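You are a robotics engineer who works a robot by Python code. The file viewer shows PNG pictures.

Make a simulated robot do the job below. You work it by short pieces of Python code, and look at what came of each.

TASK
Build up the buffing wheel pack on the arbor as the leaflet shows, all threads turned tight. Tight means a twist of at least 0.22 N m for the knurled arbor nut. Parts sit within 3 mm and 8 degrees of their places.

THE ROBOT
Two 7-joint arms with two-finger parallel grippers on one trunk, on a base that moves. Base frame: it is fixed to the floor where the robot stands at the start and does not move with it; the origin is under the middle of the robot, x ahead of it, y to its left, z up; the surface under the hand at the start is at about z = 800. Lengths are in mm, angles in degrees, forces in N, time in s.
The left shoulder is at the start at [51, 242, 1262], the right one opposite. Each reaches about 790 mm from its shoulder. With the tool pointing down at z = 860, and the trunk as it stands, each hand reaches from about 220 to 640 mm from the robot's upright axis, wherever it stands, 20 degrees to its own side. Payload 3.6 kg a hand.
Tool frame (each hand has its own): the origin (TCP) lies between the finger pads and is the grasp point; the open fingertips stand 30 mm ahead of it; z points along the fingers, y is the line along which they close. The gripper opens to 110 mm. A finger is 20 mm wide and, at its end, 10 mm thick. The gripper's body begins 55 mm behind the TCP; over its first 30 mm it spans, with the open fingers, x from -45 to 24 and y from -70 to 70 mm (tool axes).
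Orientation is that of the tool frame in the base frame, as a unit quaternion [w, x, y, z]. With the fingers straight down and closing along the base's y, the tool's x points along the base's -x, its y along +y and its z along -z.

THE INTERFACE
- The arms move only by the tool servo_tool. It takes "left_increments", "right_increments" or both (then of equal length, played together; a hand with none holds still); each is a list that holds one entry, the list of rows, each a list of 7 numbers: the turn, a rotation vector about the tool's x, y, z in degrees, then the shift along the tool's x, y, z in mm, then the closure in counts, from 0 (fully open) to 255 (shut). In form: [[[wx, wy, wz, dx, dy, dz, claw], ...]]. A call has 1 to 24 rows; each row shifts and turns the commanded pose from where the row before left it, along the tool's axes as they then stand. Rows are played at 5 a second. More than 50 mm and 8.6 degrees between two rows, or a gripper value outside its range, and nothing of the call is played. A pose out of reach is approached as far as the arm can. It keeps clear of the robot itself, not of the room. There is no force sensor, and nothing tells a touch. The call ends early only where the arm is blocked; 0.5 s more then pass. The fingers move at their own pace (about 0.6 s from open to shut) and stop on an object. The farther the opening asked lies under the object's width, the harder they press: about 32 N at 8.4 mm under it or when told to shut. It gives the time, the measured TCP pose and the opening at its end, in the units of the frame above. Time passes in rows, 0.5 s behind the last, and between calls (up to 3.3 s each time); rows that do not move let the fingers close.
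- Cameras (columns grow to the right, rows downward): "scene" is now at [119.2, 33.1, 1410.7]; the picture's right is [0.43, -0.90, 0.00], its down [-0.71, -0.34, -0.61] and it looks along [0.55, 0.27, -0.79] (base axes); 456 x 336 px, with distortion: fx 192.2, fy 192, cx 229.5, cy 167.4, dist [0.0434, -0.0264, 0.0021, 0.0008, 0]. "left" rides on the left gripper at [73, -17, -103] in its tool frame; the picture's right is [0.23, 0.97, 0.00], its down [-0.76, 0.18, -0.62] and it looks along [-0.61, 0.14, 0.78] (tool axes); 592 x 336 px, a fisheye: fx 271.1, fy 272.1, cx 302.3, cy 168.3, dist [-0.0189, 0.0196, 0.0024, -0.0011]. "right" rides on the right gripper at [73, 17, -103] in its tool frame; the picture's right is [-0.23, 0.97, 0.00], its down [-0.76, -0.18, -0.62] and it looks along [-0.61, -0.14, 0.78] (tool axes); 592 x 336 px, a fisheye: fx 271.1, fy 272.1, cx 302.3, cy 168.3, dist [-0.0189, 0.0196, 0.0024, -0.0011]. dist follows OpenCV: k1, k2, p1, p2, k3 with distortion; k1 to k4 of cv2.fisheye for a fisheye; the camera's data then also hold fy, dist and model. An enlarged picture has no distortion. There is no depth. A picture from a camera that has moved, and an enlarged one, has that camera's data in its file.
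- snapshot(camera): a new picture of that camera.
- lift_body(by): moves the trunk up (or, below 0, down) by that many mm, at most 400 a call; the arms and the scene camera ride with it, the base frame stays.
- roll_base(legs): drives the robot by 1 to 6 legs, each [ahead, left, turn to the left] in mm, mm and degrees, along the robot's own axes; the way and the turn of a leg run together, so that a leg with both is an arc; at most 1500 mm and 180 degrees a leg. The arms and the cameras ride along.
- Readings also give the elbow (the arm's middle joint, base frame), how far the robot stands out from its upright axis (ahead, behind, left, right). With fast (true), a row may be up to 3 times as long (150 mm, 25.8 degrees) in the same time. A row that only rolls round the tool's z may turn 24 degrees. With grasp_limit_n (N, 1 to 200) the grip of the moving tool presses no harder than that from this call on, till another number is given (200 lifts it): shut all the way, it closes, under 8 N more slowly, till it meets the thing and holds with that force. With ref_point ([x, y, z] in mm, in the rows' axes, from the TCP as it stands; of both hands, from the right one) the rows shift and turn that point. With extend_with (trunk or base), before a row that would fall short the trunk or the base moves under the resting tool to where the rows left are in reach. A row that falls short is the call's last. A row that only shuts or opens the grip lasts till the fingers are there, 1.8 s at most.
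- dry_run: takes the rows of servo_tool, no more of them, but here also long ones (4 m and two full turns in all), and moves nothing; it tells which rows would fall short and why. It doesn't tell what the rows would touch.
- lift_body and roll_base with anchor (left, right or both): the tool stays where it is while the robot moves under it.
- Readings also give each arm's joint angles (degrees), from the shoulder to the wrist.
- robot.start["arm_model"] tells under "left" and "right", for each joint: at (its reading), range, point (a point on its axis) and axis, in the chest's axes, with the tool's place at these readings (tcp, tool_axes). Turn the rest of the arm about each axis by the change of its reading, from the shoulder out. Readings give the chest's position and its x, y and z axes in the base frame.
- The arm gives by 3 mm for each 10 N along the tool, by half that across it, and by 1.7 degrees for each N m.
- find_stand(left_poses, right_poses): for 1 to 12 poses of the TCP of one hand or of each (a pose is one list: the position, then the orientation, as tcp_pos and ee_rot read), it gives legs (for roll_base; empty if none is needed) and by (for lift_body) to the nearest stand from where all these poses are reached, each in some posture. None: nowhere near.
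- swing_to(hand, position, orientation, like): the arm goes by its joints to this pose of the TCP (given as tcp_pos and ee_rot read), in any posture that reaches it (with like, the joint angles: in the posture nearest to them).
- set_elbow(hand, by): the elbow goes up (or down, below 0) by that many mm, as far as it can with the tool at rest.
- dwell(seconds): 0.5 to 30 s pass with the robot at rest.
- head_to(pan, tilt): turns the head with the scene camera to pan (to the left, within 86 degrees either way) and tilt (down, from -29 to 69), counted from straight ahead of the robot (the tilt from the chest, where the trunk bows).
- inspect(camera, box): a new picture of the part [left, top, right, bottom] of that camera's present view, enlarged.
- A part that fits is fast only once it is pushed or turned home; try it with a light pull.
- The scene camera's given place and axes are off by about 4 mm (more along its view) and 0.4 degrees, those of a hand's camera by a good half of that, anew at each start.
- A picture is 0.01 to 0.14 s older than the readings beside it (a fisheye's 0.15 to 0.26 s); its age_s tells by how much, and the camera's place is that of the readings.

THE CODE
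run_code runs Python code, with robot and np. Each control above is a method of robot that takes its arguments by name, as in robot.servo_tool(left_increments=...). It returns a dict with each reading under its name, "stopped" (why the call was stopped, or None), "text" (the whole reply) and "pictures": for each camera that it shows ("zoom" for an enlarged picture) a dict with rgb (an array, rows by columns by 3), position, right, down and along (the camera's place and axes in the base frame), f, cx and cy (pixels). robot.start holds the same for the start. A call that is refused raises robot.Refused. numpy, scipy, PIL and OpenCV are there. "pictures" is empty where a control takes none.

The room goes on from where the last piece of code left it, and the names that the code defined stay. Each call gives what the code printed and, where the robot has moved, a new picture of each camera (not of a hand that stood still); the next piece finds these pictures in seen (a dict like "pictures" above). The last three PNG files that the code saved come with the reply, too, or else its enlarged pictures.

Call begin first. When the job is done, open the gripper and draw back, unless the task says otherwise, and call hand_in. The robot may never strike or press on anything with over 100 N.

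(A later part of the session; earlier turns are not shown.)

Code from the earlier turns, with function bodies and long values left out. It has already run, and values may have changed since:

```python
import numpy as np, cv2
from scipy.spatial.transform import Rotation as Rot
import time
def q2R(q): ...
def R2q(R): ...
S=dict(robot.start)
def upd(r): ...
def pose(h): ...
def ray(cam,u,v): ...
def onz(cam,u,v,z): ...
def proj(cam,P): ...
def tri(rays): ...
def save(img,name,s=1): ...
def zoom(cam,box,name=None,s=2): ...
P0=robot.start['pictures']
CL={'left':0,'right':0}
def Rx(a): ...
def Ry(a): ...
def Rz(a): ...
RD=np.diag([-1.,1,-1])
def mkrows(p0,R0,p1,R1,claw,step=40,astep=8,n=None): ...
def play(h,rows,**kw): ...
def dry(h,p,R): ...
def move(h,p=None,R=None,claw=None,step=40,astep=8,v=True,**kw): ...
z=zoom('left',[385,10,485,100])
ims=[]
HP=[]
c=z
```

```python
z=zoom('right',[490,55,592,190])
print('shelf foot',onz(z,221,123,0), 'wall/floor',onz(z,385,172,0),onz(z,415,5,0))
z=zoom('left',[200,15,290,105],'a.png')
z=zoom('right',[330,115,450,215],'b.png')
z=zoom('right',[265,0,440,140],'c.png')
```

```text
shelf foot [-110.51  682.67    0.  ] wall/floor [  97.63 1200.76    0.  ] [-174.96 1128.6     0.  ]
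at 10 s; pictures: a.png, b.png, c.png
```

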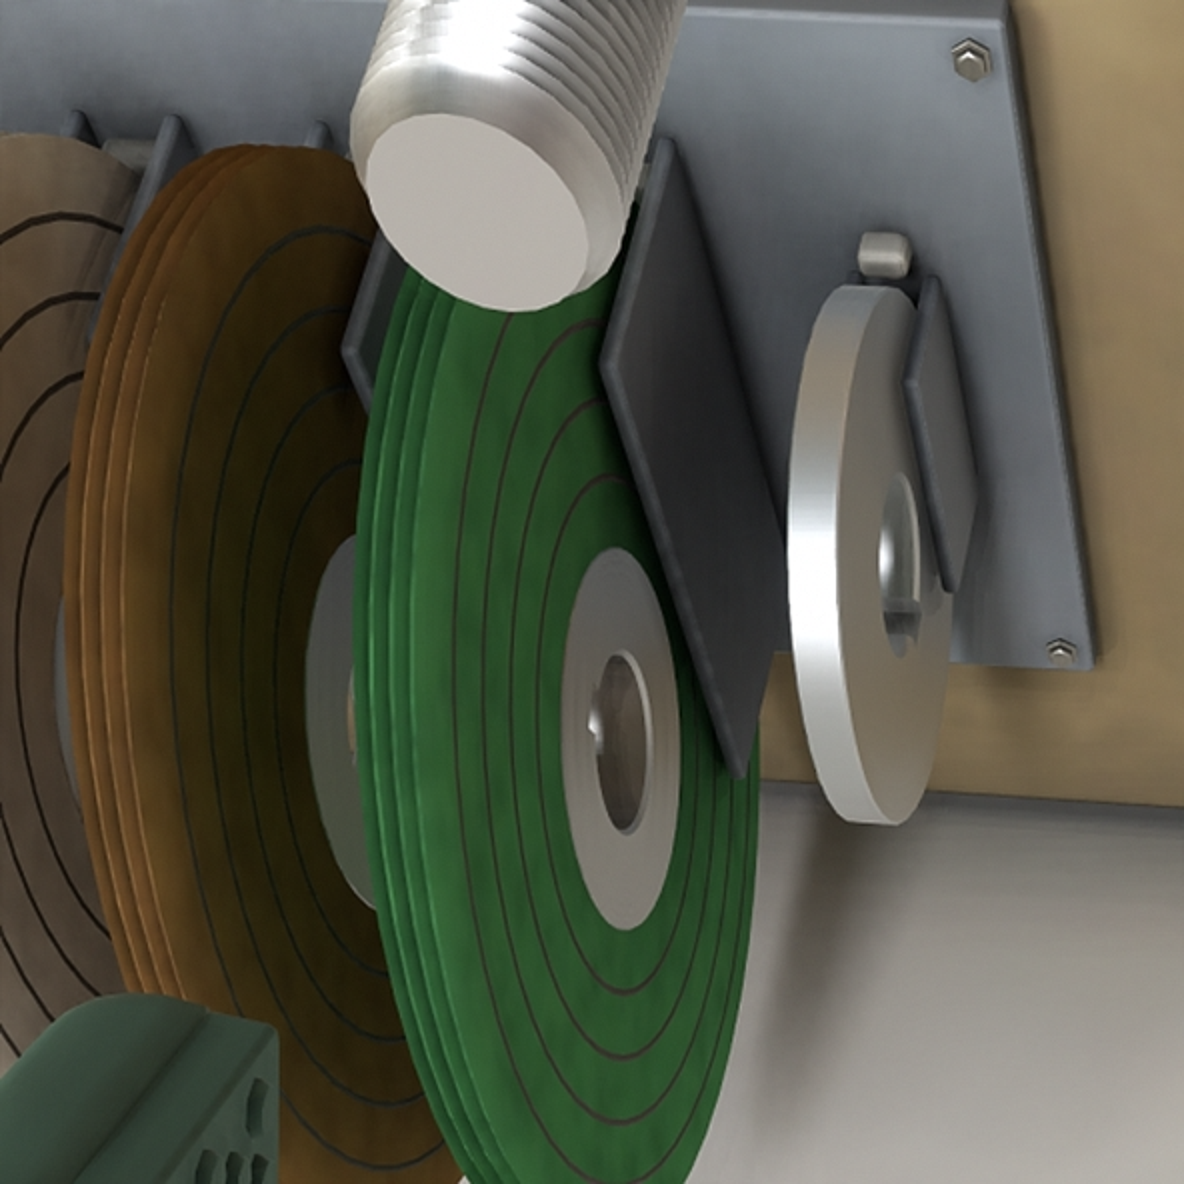

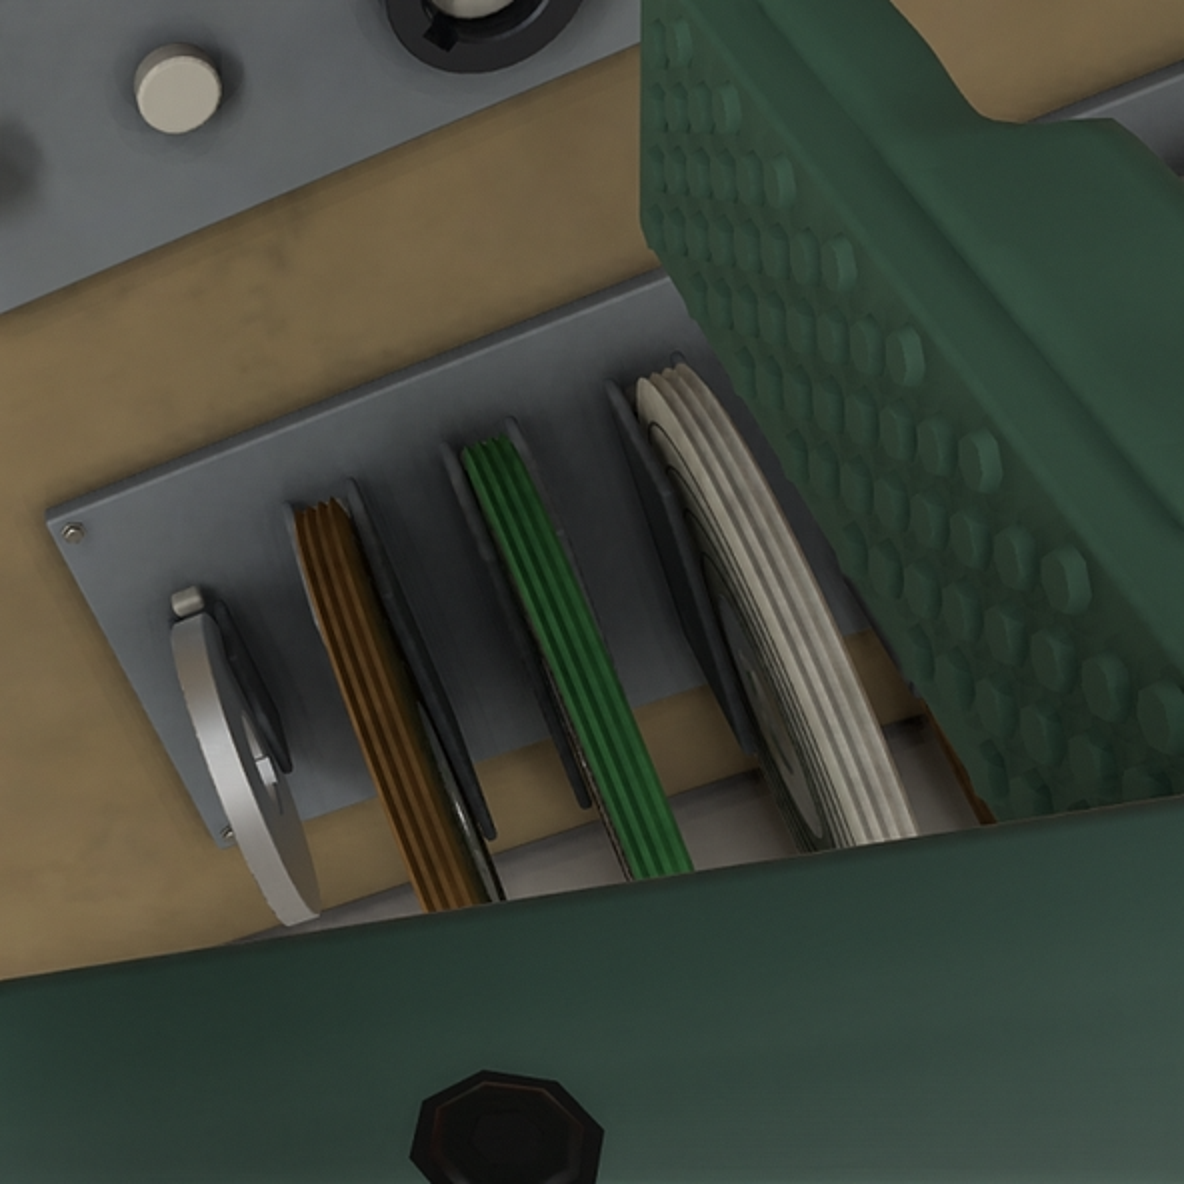

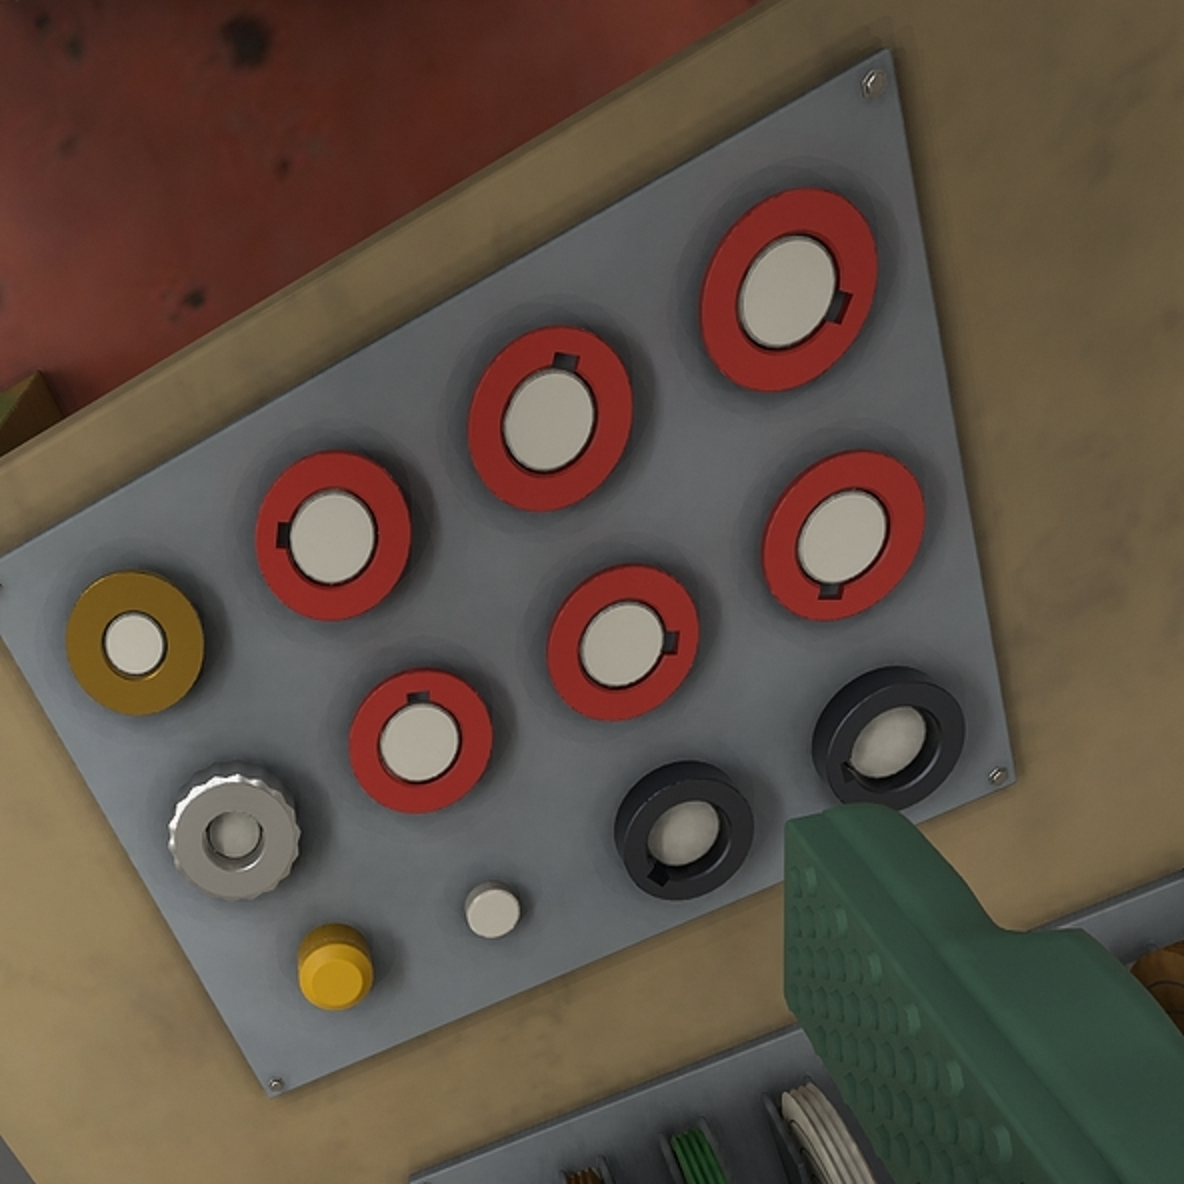

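```python
AM=robot.start['arm_model']
def rodr(a,t):
    K=np.array([[0,-a[2],a[1]],[a[2],0,-a[0]],[-a[1],a[0],0]]);return np.eye(3)+np.sin(t)*K+(1-np.cos(t))*K@K
MOD={}
for h in AM:
    m=AM[h];ax=np.array(m['axis']);ax/=np.linalg.norm(ax,axis=1)[:,None]
    MOD[h]=dict(at=np.array(m['at']),rg=np.array(m['range']),pt=np.array(m['point']),ax=ax,tcp=np.array(m['tcp']),R=np.array(m['tool_axes']).T)
def fk(h,q):
    m=MOD[h];R=np.eye(3);t=np.zeros(3);P=[];A=[]
    for i in range(7):
        P.append(R@m['pt'][i]+t);A.append(R@m['ax'][i])
        Ri=rodr(m['ax'][i],np.radians(q[i]-m['at'][i]))
        t=t+R@(m['pt'][i]-Ri@m['pt'][i]);R=R@Ri
    return R@m['tcp']+t,R@m['R'],np.array(P),np.array(A)
def chest(): return np.array(S['chest position']),np.array(S['chest axes']).T
cp,cR=chest();p,R,P,A=fk('left',S['left_joint angles']);print(cp+cR@p,cR@R,pose('left'),cp+cR@P[3])
def ik(h,p,R,q0,ch=None,it=60,cen=0.05):
    cp,cR=ch or chest();p=cR.T@(np.array(p)-cp);R=cR.T@R;q=np.array(q0,float);rg=MOD[h]['rg'];mid=rg.mean(1);half=(rg[:,1]-rg[:,0])/2
    for k in range(it):
        pp,RR,P,A=fk(h,q)
        e=np.r_[(p-pp)/200,Rot.from_matrix(R@RR.T).as_rotvec()]
        if np.abs(e).max()<1e-3 and (k>it*0.6 or cen==0):break
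        J=np.vstack([np.cross(A,pp-P).T/200,A.T])
        Jp=J.T@np.linalg.inv(J@J.T+1e-3*np.eye(6))
        dq=Jp@e
        if k<it*0.6: dq+=(np.eye(7)-Jp@J)@(-cen*3*((q-mid)/half)**5)
        n=np.abs(dq).max()
        if n>0.3:dq*=0.3/n
        q=np.clip(q+np.degrees(dq),rg[:,0],rg[:,1])
    return q,np.abs(e).max()<3e-3,float(np.min(np.minimum(q-rg[:,0],rg[:,1]-q)))
def ikall(h,p,R,ch=None,n=12,seed=0):
    rs=np.random.RandomState(seed);rg=MOD[h]['rg'];out=[]
    for i in range(n):
        q,ok,mg=ik(h,p,R,rg.mean(1)+(rs.rand(7)-.5)*(rg[:,1]-rg[:,0])*.8,ch)
        if ok: out.append((mg,q))
    return sorted(out,key=lambda x:-x[0])
BETA=14.0;RB=Rz(BETA)
def B(x,y,z): return RB@np.array([x,y,z],float)
def toB(p): return np.array(p)@RB
def ori(yaw=0,tilt=0,roll=0): return RB@Rz(yaw)@Ry(-tilt)@RD@Rz(roll)
def mkch(x,y,hd,z): 
    R=RB@Rz(hd);return B(x,y,0)+R@np.array([32,0,z]),R@Ry(5)
t0=time.time()
tests={'A_lo+':(B(465,332,885),ori(0,90,90)),'A_hi+':(B(465,332,1110),ori(0,90,90)),'A_lo-':(B(465,332,885),ori(0,90,-90)),'A_hi-':(B(465,332,1110),ori(0,90,-90)),
'B':(B(528,332,1120),ori()),'Btilt':(B(515,332,880),ori(0,50)),'C_l':(B(700,280,930),ori(0,45)),'C_r':(B(720,-110,880),ori(0,50)),'C_top':(B(730,60,950),ori(0,15)),'D1':(B(410,110,840),ori()),'D2':(B(570,-150,840),ori())}
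for h,st in [('left',(20,-120,0,1200)),('right',(20,290,0,1200))]:
    ch=mkch(*st);print(h,st)
    for k,(p,R) in tests.items():
        o=ikall(h,p,R,ch,n=8);print(k,[(round(m),np.round(q).astype(int).tolist()) for m,q in o[:3]])
print(time.time()-t0)
```

```text
[ 349.64  518.29 1231.55] [[-0.85  0.    0.53]
 [ 0.    1.    0.  ]
 [-0.53  0.   -0.85]] (array([ 348.5,  518.6, 1231.8]), array([[-0.85,  0.  ,  0.53],
       [ 0.  ,  1.  ,  0.  ],
       [-0.53,  0.  , -0.85]])) [ -38.05  526.19 1356.09]
left (20, -120, 0, 1200)
A_lo+ [(44, [-19, 38, 7, 100, 40, 14, -98]), (26, [-4, 3, 38, 100, -100, 43, -3]), (13, [-1, -1, 42, 100, 100, -49, -159])]
A_hi+ [(14, [-1, 24, 38, 130, -143, 56, 62]), (14, [24, 0, 52, 130, 77, -91, -102]), (14, [11, 11, 44, 130, 73, -73, -96])]
A_lo- [(44, [46, 77, -100, 100, 85, 73, 43]), (44, [-7, 70, -34, 100, -71, -53, -106]), (15, [73, -5, 132, 100, 78, -144, 20])]
A_hi- [(14, [-5, 29, 36, 130, -143, 49, -110]), (14, [48, 106, -70, 130, 119, 46, 35]), (14, [26, -2, 54, 130, 78, -94, 78])]
B [(16, [-45, 127, 45, 74, 148, -105, 44]), (13, [119, -10, 106, 74, -83, -104, -27]), (13, [100, -10, 76, 74, 40, 134, 66])]
Btilt [(40, [63, 80, -91, 104, 23, -29, 84]), (30, [15, 7, 35, 104, 53, -88, -7]), (22, [21, -1, 43, 104, 50, -94, -14])]
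C_l [(52, [82, 49, -95, 66, 74, -37, 43]), (38, [47, 15, 9, 66, 39, -78, 7]), (30, [49, 7, 22, 66, 30, -80, -2])]
C_r [(17, [77, -6, -100, 37, 47, -51, 88]), (15, [83, -8, -120, 37, -144, 46, -109]), (15, [64, -8, -60, 37, 20, -57, 72])]
C_top []
D1 [(31, [89, 49, -115, 113, -129, 76, -132]), (31, [39, 45, -52, 113, 95, -120, 94]), (26, [73, 52, -96, 113, -138, 89, -141])]
D2 [(11, [80, -12, -102, 33, -116, 86, -159]), (10, [82, -13, -109, 33, -108, 84, -158]), (10, [82, -13, -110, 33, -106, 83, -158])]
right (20, 290, 0, 1200)
A_lo+ [(28, [41, 5, -93, 89, -20, -108, -139]), (15, [23, 3, -72, 89, -47, -85, -157]), (2, [-8, -21, -32, 89, -107, -35, -169])]
A_hi+ [(26, [64, 3, -84, 118, 20, -138, -145]), (21, [68, 4, -87, 118, 27, -143, -138]), (7, [17, -16, -53, 118, -39, -79, 149])]
A_lo- [(26, [53, 3, -108, 89, 1, -122, 58]), (19, [9, -4, -55, 89, -68, -65, 12]), (19, [24, 3, -74, 89, 84, 87, 153])]
A_hi- [(23, [49, 0, -74, 118, -2, -121, 11]), (16, [31, -7, -61, 118, 95, 99, 106]), (13, [27, -10, -58, 118, -30, -93, -20])]
B [(18, [118, -4, -108, 60, -93, 104, -154]), (18, [117, -4, -106, 60, -96, 106, -154]), (18, [115, -3, -102, 60, -101, 109, -154])]
Btilt [(29, [62, 6, -91, 93, 41, -105, 124]), (28, [55, 5, -83, 93, 34, -106, 116]), (14, [24, -9, -47, 93, 0, -94, 75])]
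C_l [(24, [82, 1, -95, 54, 57, -66, 89]), (21, [67, -2, -63, 54, 37, -76, 76]), (21, [92, -2, -117, 54, -140, 56, -114])]
C_r [(34, [48, 11, 16, 53, 31, -59, -9]), (33, [84, 40, -114, 53, -121, 16, -138]), (28, [50, 5, 28, 53, 25, -61, -16])]
C_top []
D1 [(32, [45, 39, -61, 112, 95, -120, 102]), (30, [90, 40, -117, 112, -127, 76, -124]), (26, [77, 43, -100, 112, -138, 89, -133])]
D2 [(46, [50, 30, -16, 53, 73, -118, 34]), (31, [53, 8, 31, 53, 120, 123, 107]), (21, [89, -2, 118, 53, 56, 75, 109])]
9.32244324684143
at 10 s; pictures: none, as the robot has not moved
```

```python
r=upd(robot.roll_base(legs=[[34,-104,0],[0,0,14]]))
print(r['text'])
upd(robot.head_to(pan=18,tilt=48))
```

```text
clock: 12.4
left_tcp_pos: [247.1, 484.1, 1232.0]
left_ee_rot: [0.274, -0.116, 0.954, 0.034]
left_width: 109.9
left_joint angles: [58.3, 117.9, -41.9, 117.0, 127.8, -74.8, 28.8]
left_elbow: [-130.2, 396.9, 1357.2]
right_tcp_pos: [368.1, -5.0, 1284.7]
right_ee_rot: [-0.001, -0.122, 0.993, 0.0]
right_width: 110.1
right_joint angles: [134.5, 10.5, -94.4, 95.8, -86.0, 108.9, -131.3]
right_elbow: [385.7, -294.1, 1455.2]
trunk travel left (down, up): [-377.0, 386.0]
robot x, y, heading: [35.1, -104.6, 13.8]
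stands out: [407.0, 298.0, 599.0, 323.0]
chest position: [65.0, -95.8, 1262.9]
chest axes: [[0.9666, 0.2409, -0.0873], [-0.2419, 0.9703, -0.0005], [0.0846, 0.0216, 0.9962]]
head pan, tilt: [25.0, 52.0]
at 13 s; pictures: scene, right, left
```

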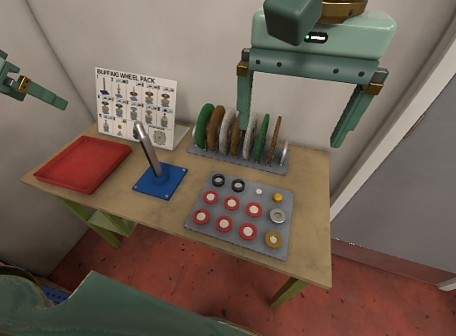

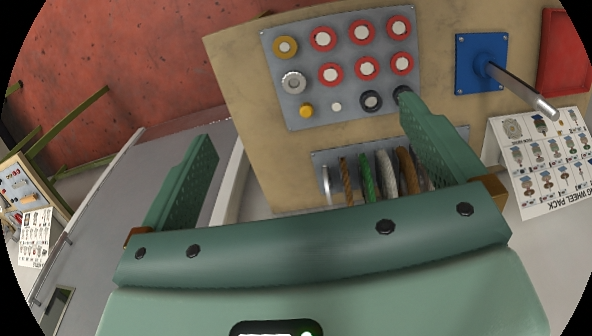

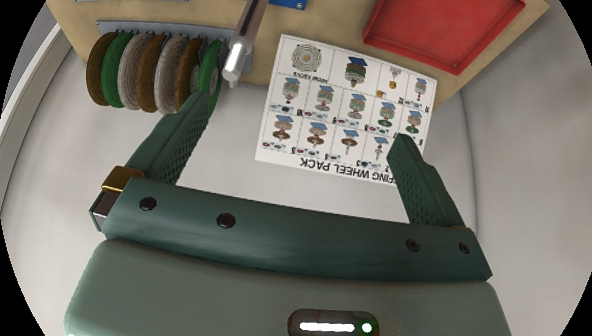

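```python
def angerr(Ra,Rb): return Rot.from_matrix(Ra@Rb.T).as_rotvec(degrees=True)
def st(h='left'):
    p,R=pose(h);print(h,'B',toB(p),'z-axis',toB(R[:,2]).round(3).tolist(),'w',S[h+'_width'],'q',np.round(S[h+'_joint angles']).astype(int).tolist(),'elb',toB(S[h+'_elbow']).round(),'t',S['clock'])
class Bad(Exception): pass
def go(h,p=None,R=None,claw=None,step=40,astep=8,v=True,chk=True,fix=0,**kw):
    """p in base frame"""
    p0,R0=pose(h)
    p=p0 if p is None else np.array(p,float)
    if R is None:R=R0
    if claw is not None: CL[h]=claw
    rows=mkrows(p0,R0,p,R,CL[h],step,astep)
    if chk:
        rr=rows if len(rows)<=24 else mkrows(p0,R0,p,R,CL[h],n=24)
        t=robot.dry_run(**{h+'_increments':[rr]})['text']
        if 'every row is in reach' not in t: print(t); raise Bad('dry')
    r=play(h,rows,**kw)
    if r['stopped']: st(h); raise Bad(r['stopped'])
    for i in range(fix):
        p1,R1=pose(h)
        if np.linalg.norm(p1-p)<0.4 and np.linalg.norm(angerr(R1,R))<0.2: break
        r=play(h,mkrows(p1,R1,p,R,CL[h])+[[0,0,0,0,0,0,CL[h]]])
    p1,R1=pose(h)
    if v: print(h,'B',toB(p1),'err',toB(p1-p),'ang',toB(angerr(R1,R)),'w',S[h+'_width'],'q',np.round(S[h+'_joint angles']).astype(int).tolist(),'elb',toB(S[h+'_elbow']).round())
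    return r
def rest(t=0.5): return upd(robot.dwell(seconds=t))
def snap(c): 
    r=upd(robot.snapshot(camera=c)); return r['pictures'][c]
go('right',B(430,-330,1130),ori(35,10))
rest();st('right')
go('left',B(380,200,1200),ori(0,0))
rest();st()
go('left',B(400,40,1060),ori(0,0))
rest();st()
go('left',B(400,40,1060),ori(0,0))
rest();st()
go('left',B(400,40,1060),ori(0,0))
rest();st()
```

```text
right B [ 429.67 -330.26 1130.1 ] err [-0.33 -0.26  0.1 ] ang [-0.07 -1.1  -1.18] w 110.1 q [140, 48, -134, 122, -94, 71, -172] elb [ 234. -565. 1409.]
right B [ 429.72 -330.47 1130.  ] z-axis [0.16, 0.093, -0.983] w 110.1 q [140, 48, -134, 122, -94, 71, -172] elb [ 234. -565. 1409.] t 17.1
left B [ 381.26  199.8  1197.7 ] err [ 1.26 -0.2  -2.3 ] ang [0.26 0.2  0.14] w 109.9 q [-11, 133, 22, 120, 151, -84, 63] elb [ 147.  352. 1468.]
left B [ 381.16  200.24 1198.2 ] z-axis [0.0, 0.0, -1.0] w 109.9 q [-11, 133, 22, 120, 151, -84, 63] elb [ 147.  352. 1468.] t 19.2
left B [ 397.95   40.22 1063.  ] err [-2.05  0.22  3.  ] ang [ 0.1  -0.13  0.25] w 109.9 q [-55, 147, 53, 120, 124, -73, 96] elb [ 308.  281. 1382.]
left B [ 399.04   40.05 1063.1 ] z-axis [0.002, 0.002, -1.0] w 109.9 q [-55, 147, 53, 120, 124, -73, 96] elb [ 308.  281. 1382.] t 21.4
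left B [ 399.5    39.83 1059.9 ] err [-0.5  -0.17 -0.1 ] ang [-0.09  0.24 -0.45] w 109.9 q [-57, 146, 54, 120, 123, -74, 96] elb [ 308.  286. 1379.]
left B [ 399.02   39.54 1059.5 ] z-axis [-0.004, -0.001, -1.0] w 109.9 q [-57, 147, 54, 120, 123, -74, 96] elb [ 308.  286. 1379.] t 23.3
left B [ 400.96   41.53 1059.7 ] err [ 0.96  1.53 -0.3 ] ang [0.13 0.1  0.14] w 109.9 q [-57, 147, 54, 120, 123, -74, 97] elb [ 308.  286. 1379.]
left B [ 400.76   41.58 1059.6 ] z-axis [-0.002, 0.002, -1.0] w 109.9 q [-57, 146, 54, 120, 123, -74, 97] elb [ 308.  286. 1379.] t 24.5
at 24 s; pictures: scene, right, left
```

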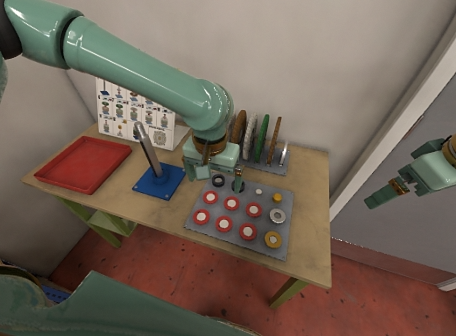

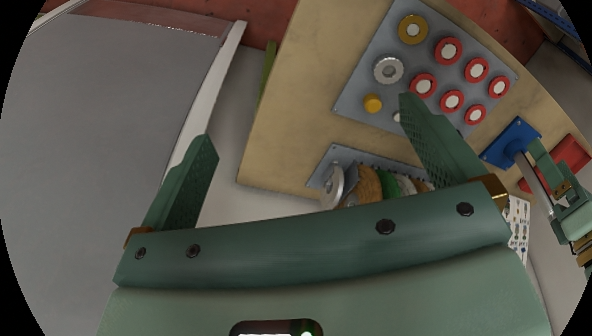

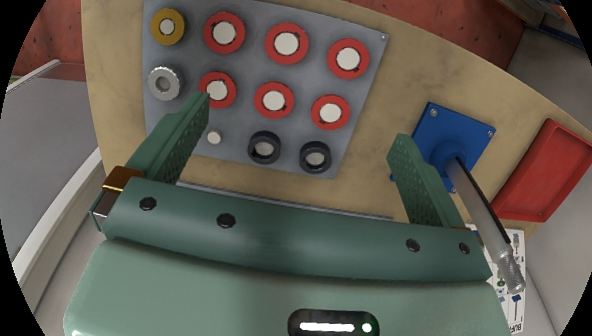

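```python
go('left',B(400,40,1180),ori(0,0))
p=B(420,40,1180);R=ori(0,10)
for m,q in ikall('left',p,R,n=24): 
    cp,cR=chest();P=fk('left',q)[2];print(round(m),np.round(q).astype(int).tolist(),toB(cp+cR@P[3]).round())
```

```text
left B [ 399.77   38.43 1179.8 ] err [-0.23 -1.57 -0.2 ] ang [-0.01 -0.11  0.25] w 109.9 q [-44, 144, 62, 116, 146, -90, 96] elb [ 273.  293. 1429.]
25 [125, 40, -105, 119, -107, 98, -134] [ 286.  311. 1387.]
25 [120, 41, -99, 119, -112, 103, -135] [ 293.  314. 1368.]
25 [117, 41, -95, 119, -114, 106, -136] [ 297.  315. 1357.]
25 [117, 41, -95, 119, -115, 107, -137] [ 297.  315. 1355.]
25 [114, 41, -91, 119, -118, 110, -138] [ 301.  315. 1345.]
4 [-45, 143, 64, 119, 133, -87, 99] [ 271.  299. 1423.]
3 [-42, 144, 61, 119, 134, -84, 97] [ 267.  294. 1434.]
3 [-42, 144, 60, 119, 134, -83, 97] [ 266.  294. 1435.]
3 [-42, 144, 60, 119, 134, -83, 97] [ 266.  294. 1436.]
3 [-42, 144, 60, 119, 134, -83, 97] [ 266.  294. 1436.]
at 26 s; pictures: scene, left
```

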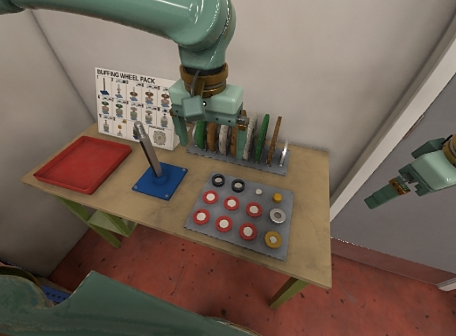

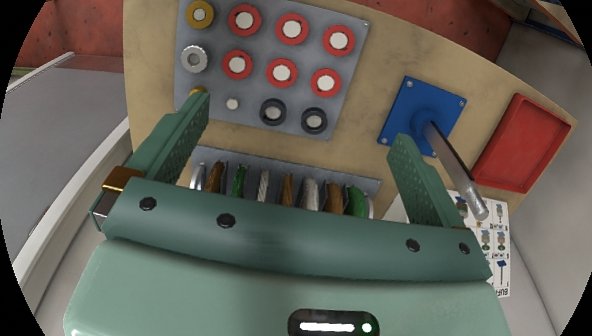

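```python
def swing(h,p,R,like=None):
    kw={} if like is None else dict(like=[float(x) for x in like])
    r=upd(robot.swing_to(hand=h,position=[float(x) for x in p],orientation=R2q(R),**kw))
    if r['stopped']: print(r['stopped'])
    st(h); return r
go('left',B(400,40,1220),ori(0,10))
try:
    r=swing('left',B(420,40,1220),ori(0,25),like=[120,40,-100,119,125,-85,92])
    print(r['text'])
except robot.Refused as e: print(e)
```

```text
left B [ 398.39   41.14 1220.9 ] err [-1.61  1.14  0.9 ] ang [-0.13  0.19 -0.4 ] w 109.9 q [-37, 142, 64, 120, 142, -90, 98] elb [ 245.  302. 1449.]
it found no way there; nothing moved
at 27 s; pictures: scene, left
```

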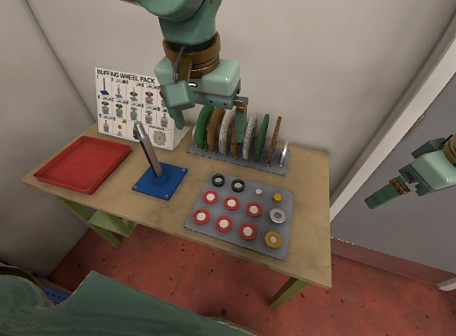

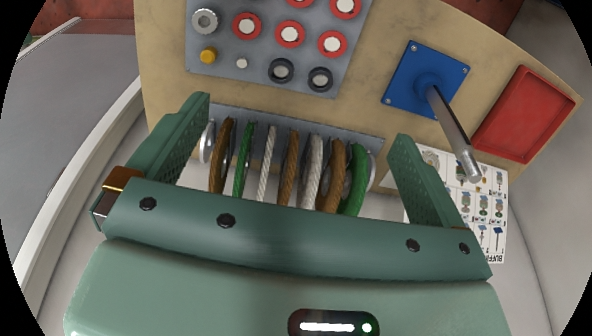

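```python
go('left',B(390,380,1240),ori(0,35))
try:
    r=swing('left',B(400,380,1240),ori(0,45),like=[80,80,-70,115,115,-80,45])
except robot.Refused as e: print(e)
```

```text
left B [ 387.23  379.59 1239.  ] err [-2.77 -0.41 -1.  ] ang [-0.07 -0.07  0.32] w 109.9 q [-24, 79, 65, 119, 123, -114, 56] elb [  54.  444. 1225.]
left B [ 399.26  379.89 1241.3 ] z-axis [0.707, -0.001, -0.707] w 109.9 q [-68, 75, 96, 123, 108, -82, 43] elb [   6.  442. 1259.] t 32.6
at 33 s; pictures: scene, left
```

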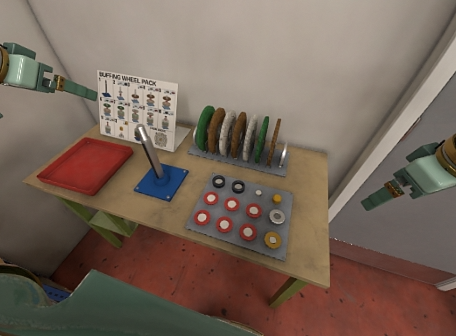

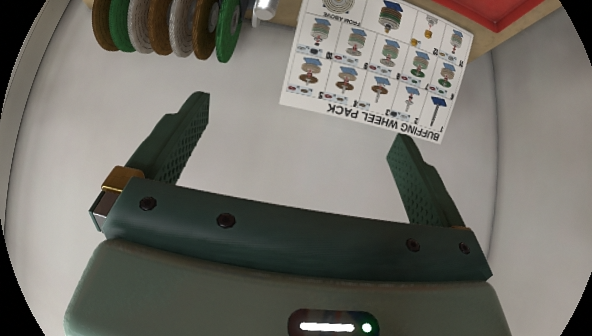

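```python
def lst(h,p,R,n=40,cen=0.0,ch=None):
    rs=np.random.RandomState(1);rg=MOD[h]['rg'];out=[]
    cp,cR=ch or chest()
    for i in range(n):
        q,ok,mg=ik(h,p,R,rg.mean(1)+(rs.rand(7)-.5)*(rg[:,1]-rg[:,0])*.8,ch,cen=cen)
        if ok: out.append((mg,q,toB(cp+cR@fk(h,q)[2][3])))
    for m,q,e in sorted(out,key=lambda x:x[2][2]): print(round(m),np.round(q).astype(int).tolist(),e.round())
lst('left',*pose('left'),n=60)
```

```text
0 [30, 47, 36, 123, 132, -164, 78] [ 166.  371. 1104.]
0 [30, 47, 36, 123, 132, -164, 78] [ 166.  371. 1104.]
0 [30, 47, 36, 123, 164, 164, 110] [ 165.  371. 1104.]
0 [18, 56, 38, 123, -164, 135, 139] [ 117.  402. 1128.]
4 [16, 58, 39, 123, -160, 131, 143] [ 108.  407. 1134.]
9 [12, 60, 40, 123, -155, 126, 148] [  97.  413. 1142.]
21 [11, 61, 40, 123, 114, -125, 57] [  95.  414. 1144.]
21 [-8, 69, 51, 123, 111, -108, 51] [  55.  432. 1183.]
0 [170, 111, -128, 123, 110, -107, 50] [  52.  433. 1186.]
21 [-18, 71, 58, 123, 110, -102, 49] [  42.  436. 1199.]
11 [-55, 75, 86, 123, 109, -87, 44] [  13.  441. 1247.]
0 [-66, 75, 95, 123, 108, -83, 43] [   6.  441. 1261.]
21 [109, 105, -81, 123, 108, -81, 43] [   3.  441. 1267.]
21 [86, 107, -63, 123, 108, -72, 40] [  -8.  438. 1299.]
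0 [99, -8, 73, 123, 16, -164, -26] [ 368.  119. 1307.]
0 [99, -8, 73, 123, 48, 164, 5] [ 368.  119. 1307.]
0 [99, -8, 73, 123, 48, 164, 5] [ 368.  119. 1307.]
0 [99, -8, 73, 123, 48, 164, 5] [ 368.  119. 1307.]
4 [100, -8, 74, 123, 51, 160, 8] [ 367.  117. 1313.]
5 [100, -8, 74, 123, 51, 159, 9] [ 367.  116. 1314.]
21 [64, 112, -48, 123, 109, -61, 36] [ -18.  429. 1342.]
14 [106, -9, 79, 123, 59, 145, 18] [ 362.  109. 1343.]
21 [62, 113, -47, 123, 109, -59, 35] [ -19.  428. 1348.]
13 [110, -10, 82, 123, -14, -137, -55] [ 357.  106. 1361.]
21 [54, 116, -43, 123, 110, -53, 33] [ -22.  421. 1370.]
12 [113, -11, 84, 123, -20, -131, -60] [ 351.  104. 1378.]
21 [50, 119, -41, 123, 111, -49, 31] [ -22.  415. 1386.]
21 [46, 121, -39, 123, 112, -46, 30] [ -22.  409. 1400.]
12 [120, -11, 90, 123, -31, -120, -70] [ 337.  102. 1412.]
21 [41, 125, -38, 123, 114, -40, 26] [ -20.  400. 1420.]
20 [38, 127, -37, 123, 116, -37, 24] [ -19.  393. 1432.]
13 [129, -10, 98, 123, -43, -106, -80] [ 315.  105. 1451.]
0 [25, 138, -37, 123, -56, 21, 172] [   1.  353. 1492.]
2 [24, 139, -37, 123, -53, 20, 170] [   3.  350. 1494.]
4 [20, 143, -38, 123, -34, 16, 155] [  14.  334. 1512.]
3 [20, 144, -38, 123, 156, -15, -19] [  15.  332. 1513.]
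3 [19, 144, -38, 123, 159, -15, -22] [  17.  330. 1516.]
0 [19, 145, -38, 123, 164, -15, -27] [  19.  326. 1519.]
2 [18, 145, -38, 123, -22, 14, 145] [  20.  326. 1520.]
0 [170, 8, 128, 123, -87, -47, -103] [ 151.  196. 1568.]
at 33 s; pictures: none, as the robot has not moved
```

```python
r=upd(robot.set_elbow(hand='left',by=-100));st()
go('left',B(470,200,1200),ori(0,45))
go('left',B(430,60,1120),ori(0,20))
go('left',B(400,40,1060),ori(0,0))
```

```text
left B [ 399.7   379.58 1241.  ] z-axis [0.707, -0.001, -0.707] w 109.9 q [1, 66, 45, 123, 112, -115, 53] elb [  72.  425. 1166.] t 34.6
left B [ 469.28  202.28 1198.9 ] err [-0.72  2.28 -1.1 ] ang [-0.03 -0.01  0.16] w 109.9 q [-16, 118, 25, 133, 82, -61, 90] elb [ 139.  404. 1405.]
left B [ 431.36   60.13 1118.3 ] err [ 1.36  0.13 -1.7 ] ang [0.24 0.25 0.03] w 109.9 q [-44, 143, 50, 128, 106, -69, 105] elb [ 272.  299. 1422.]
left B [ 398.78   38.99 1060.5 ] err [-1.22 -1.01  0.5 ] ang [-0.16 -0.33 -0.11] w 109.9 q [-56, 147, 53, 120, 122, -72, 96] elb [ 310.  281. 1383.]
at 39 s; pictures: scene, left
```

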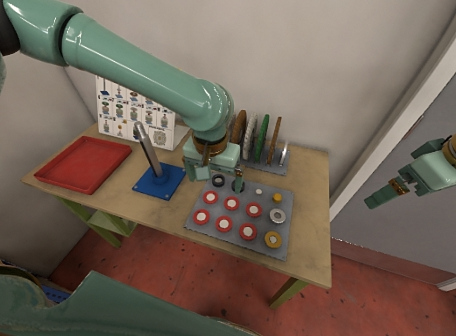

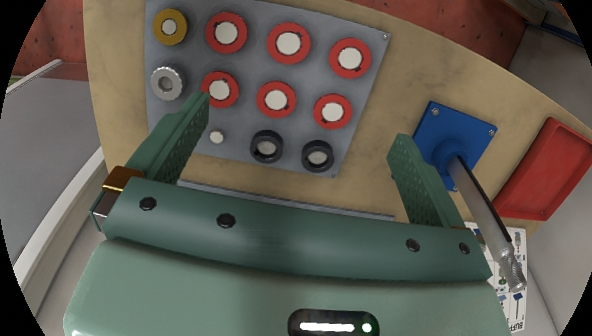

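```python
go('left',B(420,60,1200),ori(0,20))
go('left',B(390,380,1240),ori(0,35))
p=B(560,120,1220);R=ori(0,50)
lst('left',p,R,n=30)
```

```text
left B [ 419.43   58.98 1200.8 ] err [-0.57 -1.02  0.8 ] ang [-0.17  0.3  -0.27] w 109.9 q [-36, 140, 58, 126, 124, -80, 100] elb [ 239.  317. 1446.]
left B [ 390.14  380.52 1238.9 ] err [ 0.14  0.52 -1.1 ] ang [-0.27 -0.16 -0.22] w 109.9 q [-18, 78, 58, 119, 122, -114, 56] elb [  58.  442. 1224.]
14 [51, -3, 0, 117, 115, 150, 117] [ 305.  115. 1074.]
14 [51, -3, 0, 117, 59, -150, 61] [ 305.  115. 1074.]
14 [51, -6, 2, 117, 112, 150, 114] [ 305.  101. 1075.]
14 [51, -6, 2, 117, 112, 150, 114] [ 305.  100. 1075.]
15 [51, -7, 3, 117, 111, 149, 113] [ 304.   93. 1076.]
15 [52, 8, -8, 117, 127, 149, 131] [ 306.  172. 1079.]
16 [52, 10, -9, 117, 71, -148, 74] [ 306.  182. 1081.]
27 [62, 34, -31, 117, 79, -128, 87] [ 297.  294. 1143.]
27 [69, 41, -42, 117, 80, -119, 89] [ 291.  325. 1179.]
27 [75, 46, -51, 117, 81, -112, 90] [ 286.  341. 1206.]
27 [83, 49, -61, 117, 81, -105, 92] [ 280.  353. 1236.]
0 [85, 50, -63, 117, -164, 104, -153] [ 278.  355. 1242.]
0 [85, 50, -63, 117, -164, 104, -153] [ 278.  355. 1242.]
11 [104, 53, -86, 117, -153, 90, -139] [ 266.  365. 1301.]
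15 [112, 53, -96, 117, -149, 85, -134] [ 261.  365. 1326.]
0 [-66, 127, 81, 117, -148, 83, -132] [ 260.  365. 1332.]
5 [-32, 142, 37, 117, 77, -52, 103] [ 232.  312. 1458.]
1 [-28, 146, 31, 117, 75, -46, 105] [ 227.  295. 1476.]
0 [-28, 147, 30, 117, 75, -45, 105] [ 226.  290. 1481.]
0 [-28, 147, 30, 117, 75, -45, 105] [ 226.  290. 1481.]
at 43 s; pictures: scene, left
```

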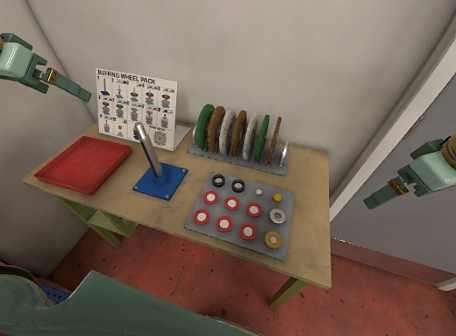

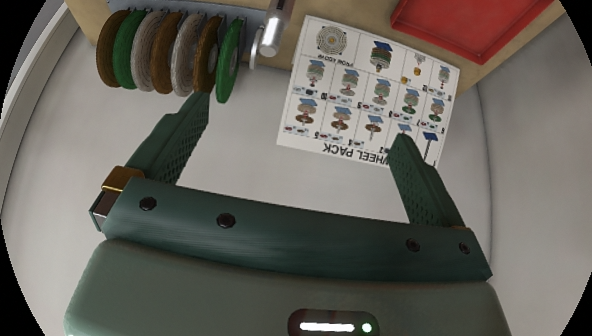

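```python
r=swing('left',B(560,120,1240),ori(0,50),like=[78,46,-53,117,81,-112,90])
go('left',B(450,60,1130),ori(0,20))
go('left',B(400,40,1060),ori(0,0))
```

```text
left B [ 561.13  119.71 1240.4 ] z-axis [0.767, 0.004, -0.642] w 109.9 q [82, 47, -56, 116, 84, -111, 92] elb [ 286.  344. 1234.] t 46.9
left B [ 447.71   59.56 1128.4 ] err [-2.29 -0.44 -1.6 ] ang [-0.15  0.05  0.09] w 109.9 q [88, 44, -72, 124, 115, -123, 118] elb [ 300.  326. 1241.]
left B [ 401.52   42.12 1060.8 ] err [1.52 2.12 0.8 ] ang [-0.01 -0.11 -0.33] w 109.9 q [83, 41, -78, 120, 126, -121, 119] elb [ 307.  316. 1215.]
at 50 s; pictures: scene, left
```

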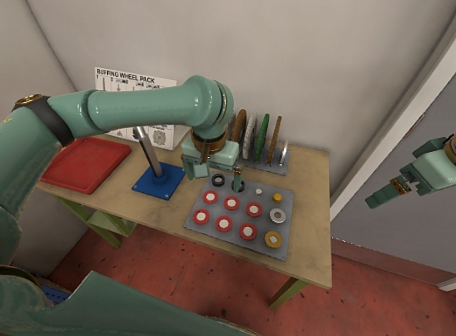

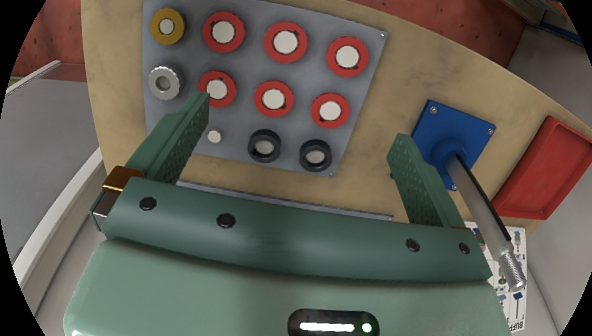

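```python
rest()
c=snap('left');cr=snap('right')
pl=dict(r1=(348,54),r2=(286,41),r3=(224,31),r4=(330,110),r5=(274,98),r6=(217,88),ws=(167,25),em=(214,136),k1=(315,157),k2=(264,147),nut=(164,83))
pr=dict(r1=(497,86),r2=(476,70),r3=(449,51),r4=(475,114),r5=(452,101),r6=(424,86),ws=(413,29),nut=(388,70))
F={}
for k in pl:
    if k in pr: X,e=tri([ray(c,*pl[k]),ray(cr,*pr[k])]);print(k,toB(X),np.round(e,1))
    F[k]=onz(c,*pl[k],812);print('   ',k,toB(F[k]))
z=zoom('left',[275,25,374,124],'a.png')
z=zoom('left',[140,10,239,109],'b.png')
z=zoom('left',[440,195,539,294],'c.png')
```

```text
r1 [402.73 103.16 812.71] [0.8 0.8]
    r1 [402.1  103.23 812.  ]
r2 [402.31  20.42 817.9 ] [0.3 0.3]
    r2 [403.86  20.37 812.  ]
r3 [401.36 -60.51 819.6 ] [0.6 0.6]
    r3 [403.66 -62.38 812.  ]
r4 [484.86 100.54 818.9 ] [1. 1.]
    r4 [489.17 102.26 812.  ]
r5 [484.54  20.   818.89] [0.5 0.5]
    r5 [488.23  19.95 812.  ]
r6 [483.33 -61.58 820.62] [0.3 0.3]
    r6 [487.55 -63.74 812.  ]
ws [ 400.97 -143.1   817.4 ] [0.4 0.4]
    ws [ 402.57 -145.71  812.  ]
    em [570.32 -63.85 812.  ]
    k1 [575.81 101.81 812.  ]
    k2 [574.52  18.35 812.  ]
nut [ 485.64 -144.07  821.42] [0.8 0.8]
    nut [ 490.9  -148.78  812.  ]
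at 51 s; pictures: scene, a.png, b.png, c.png
```

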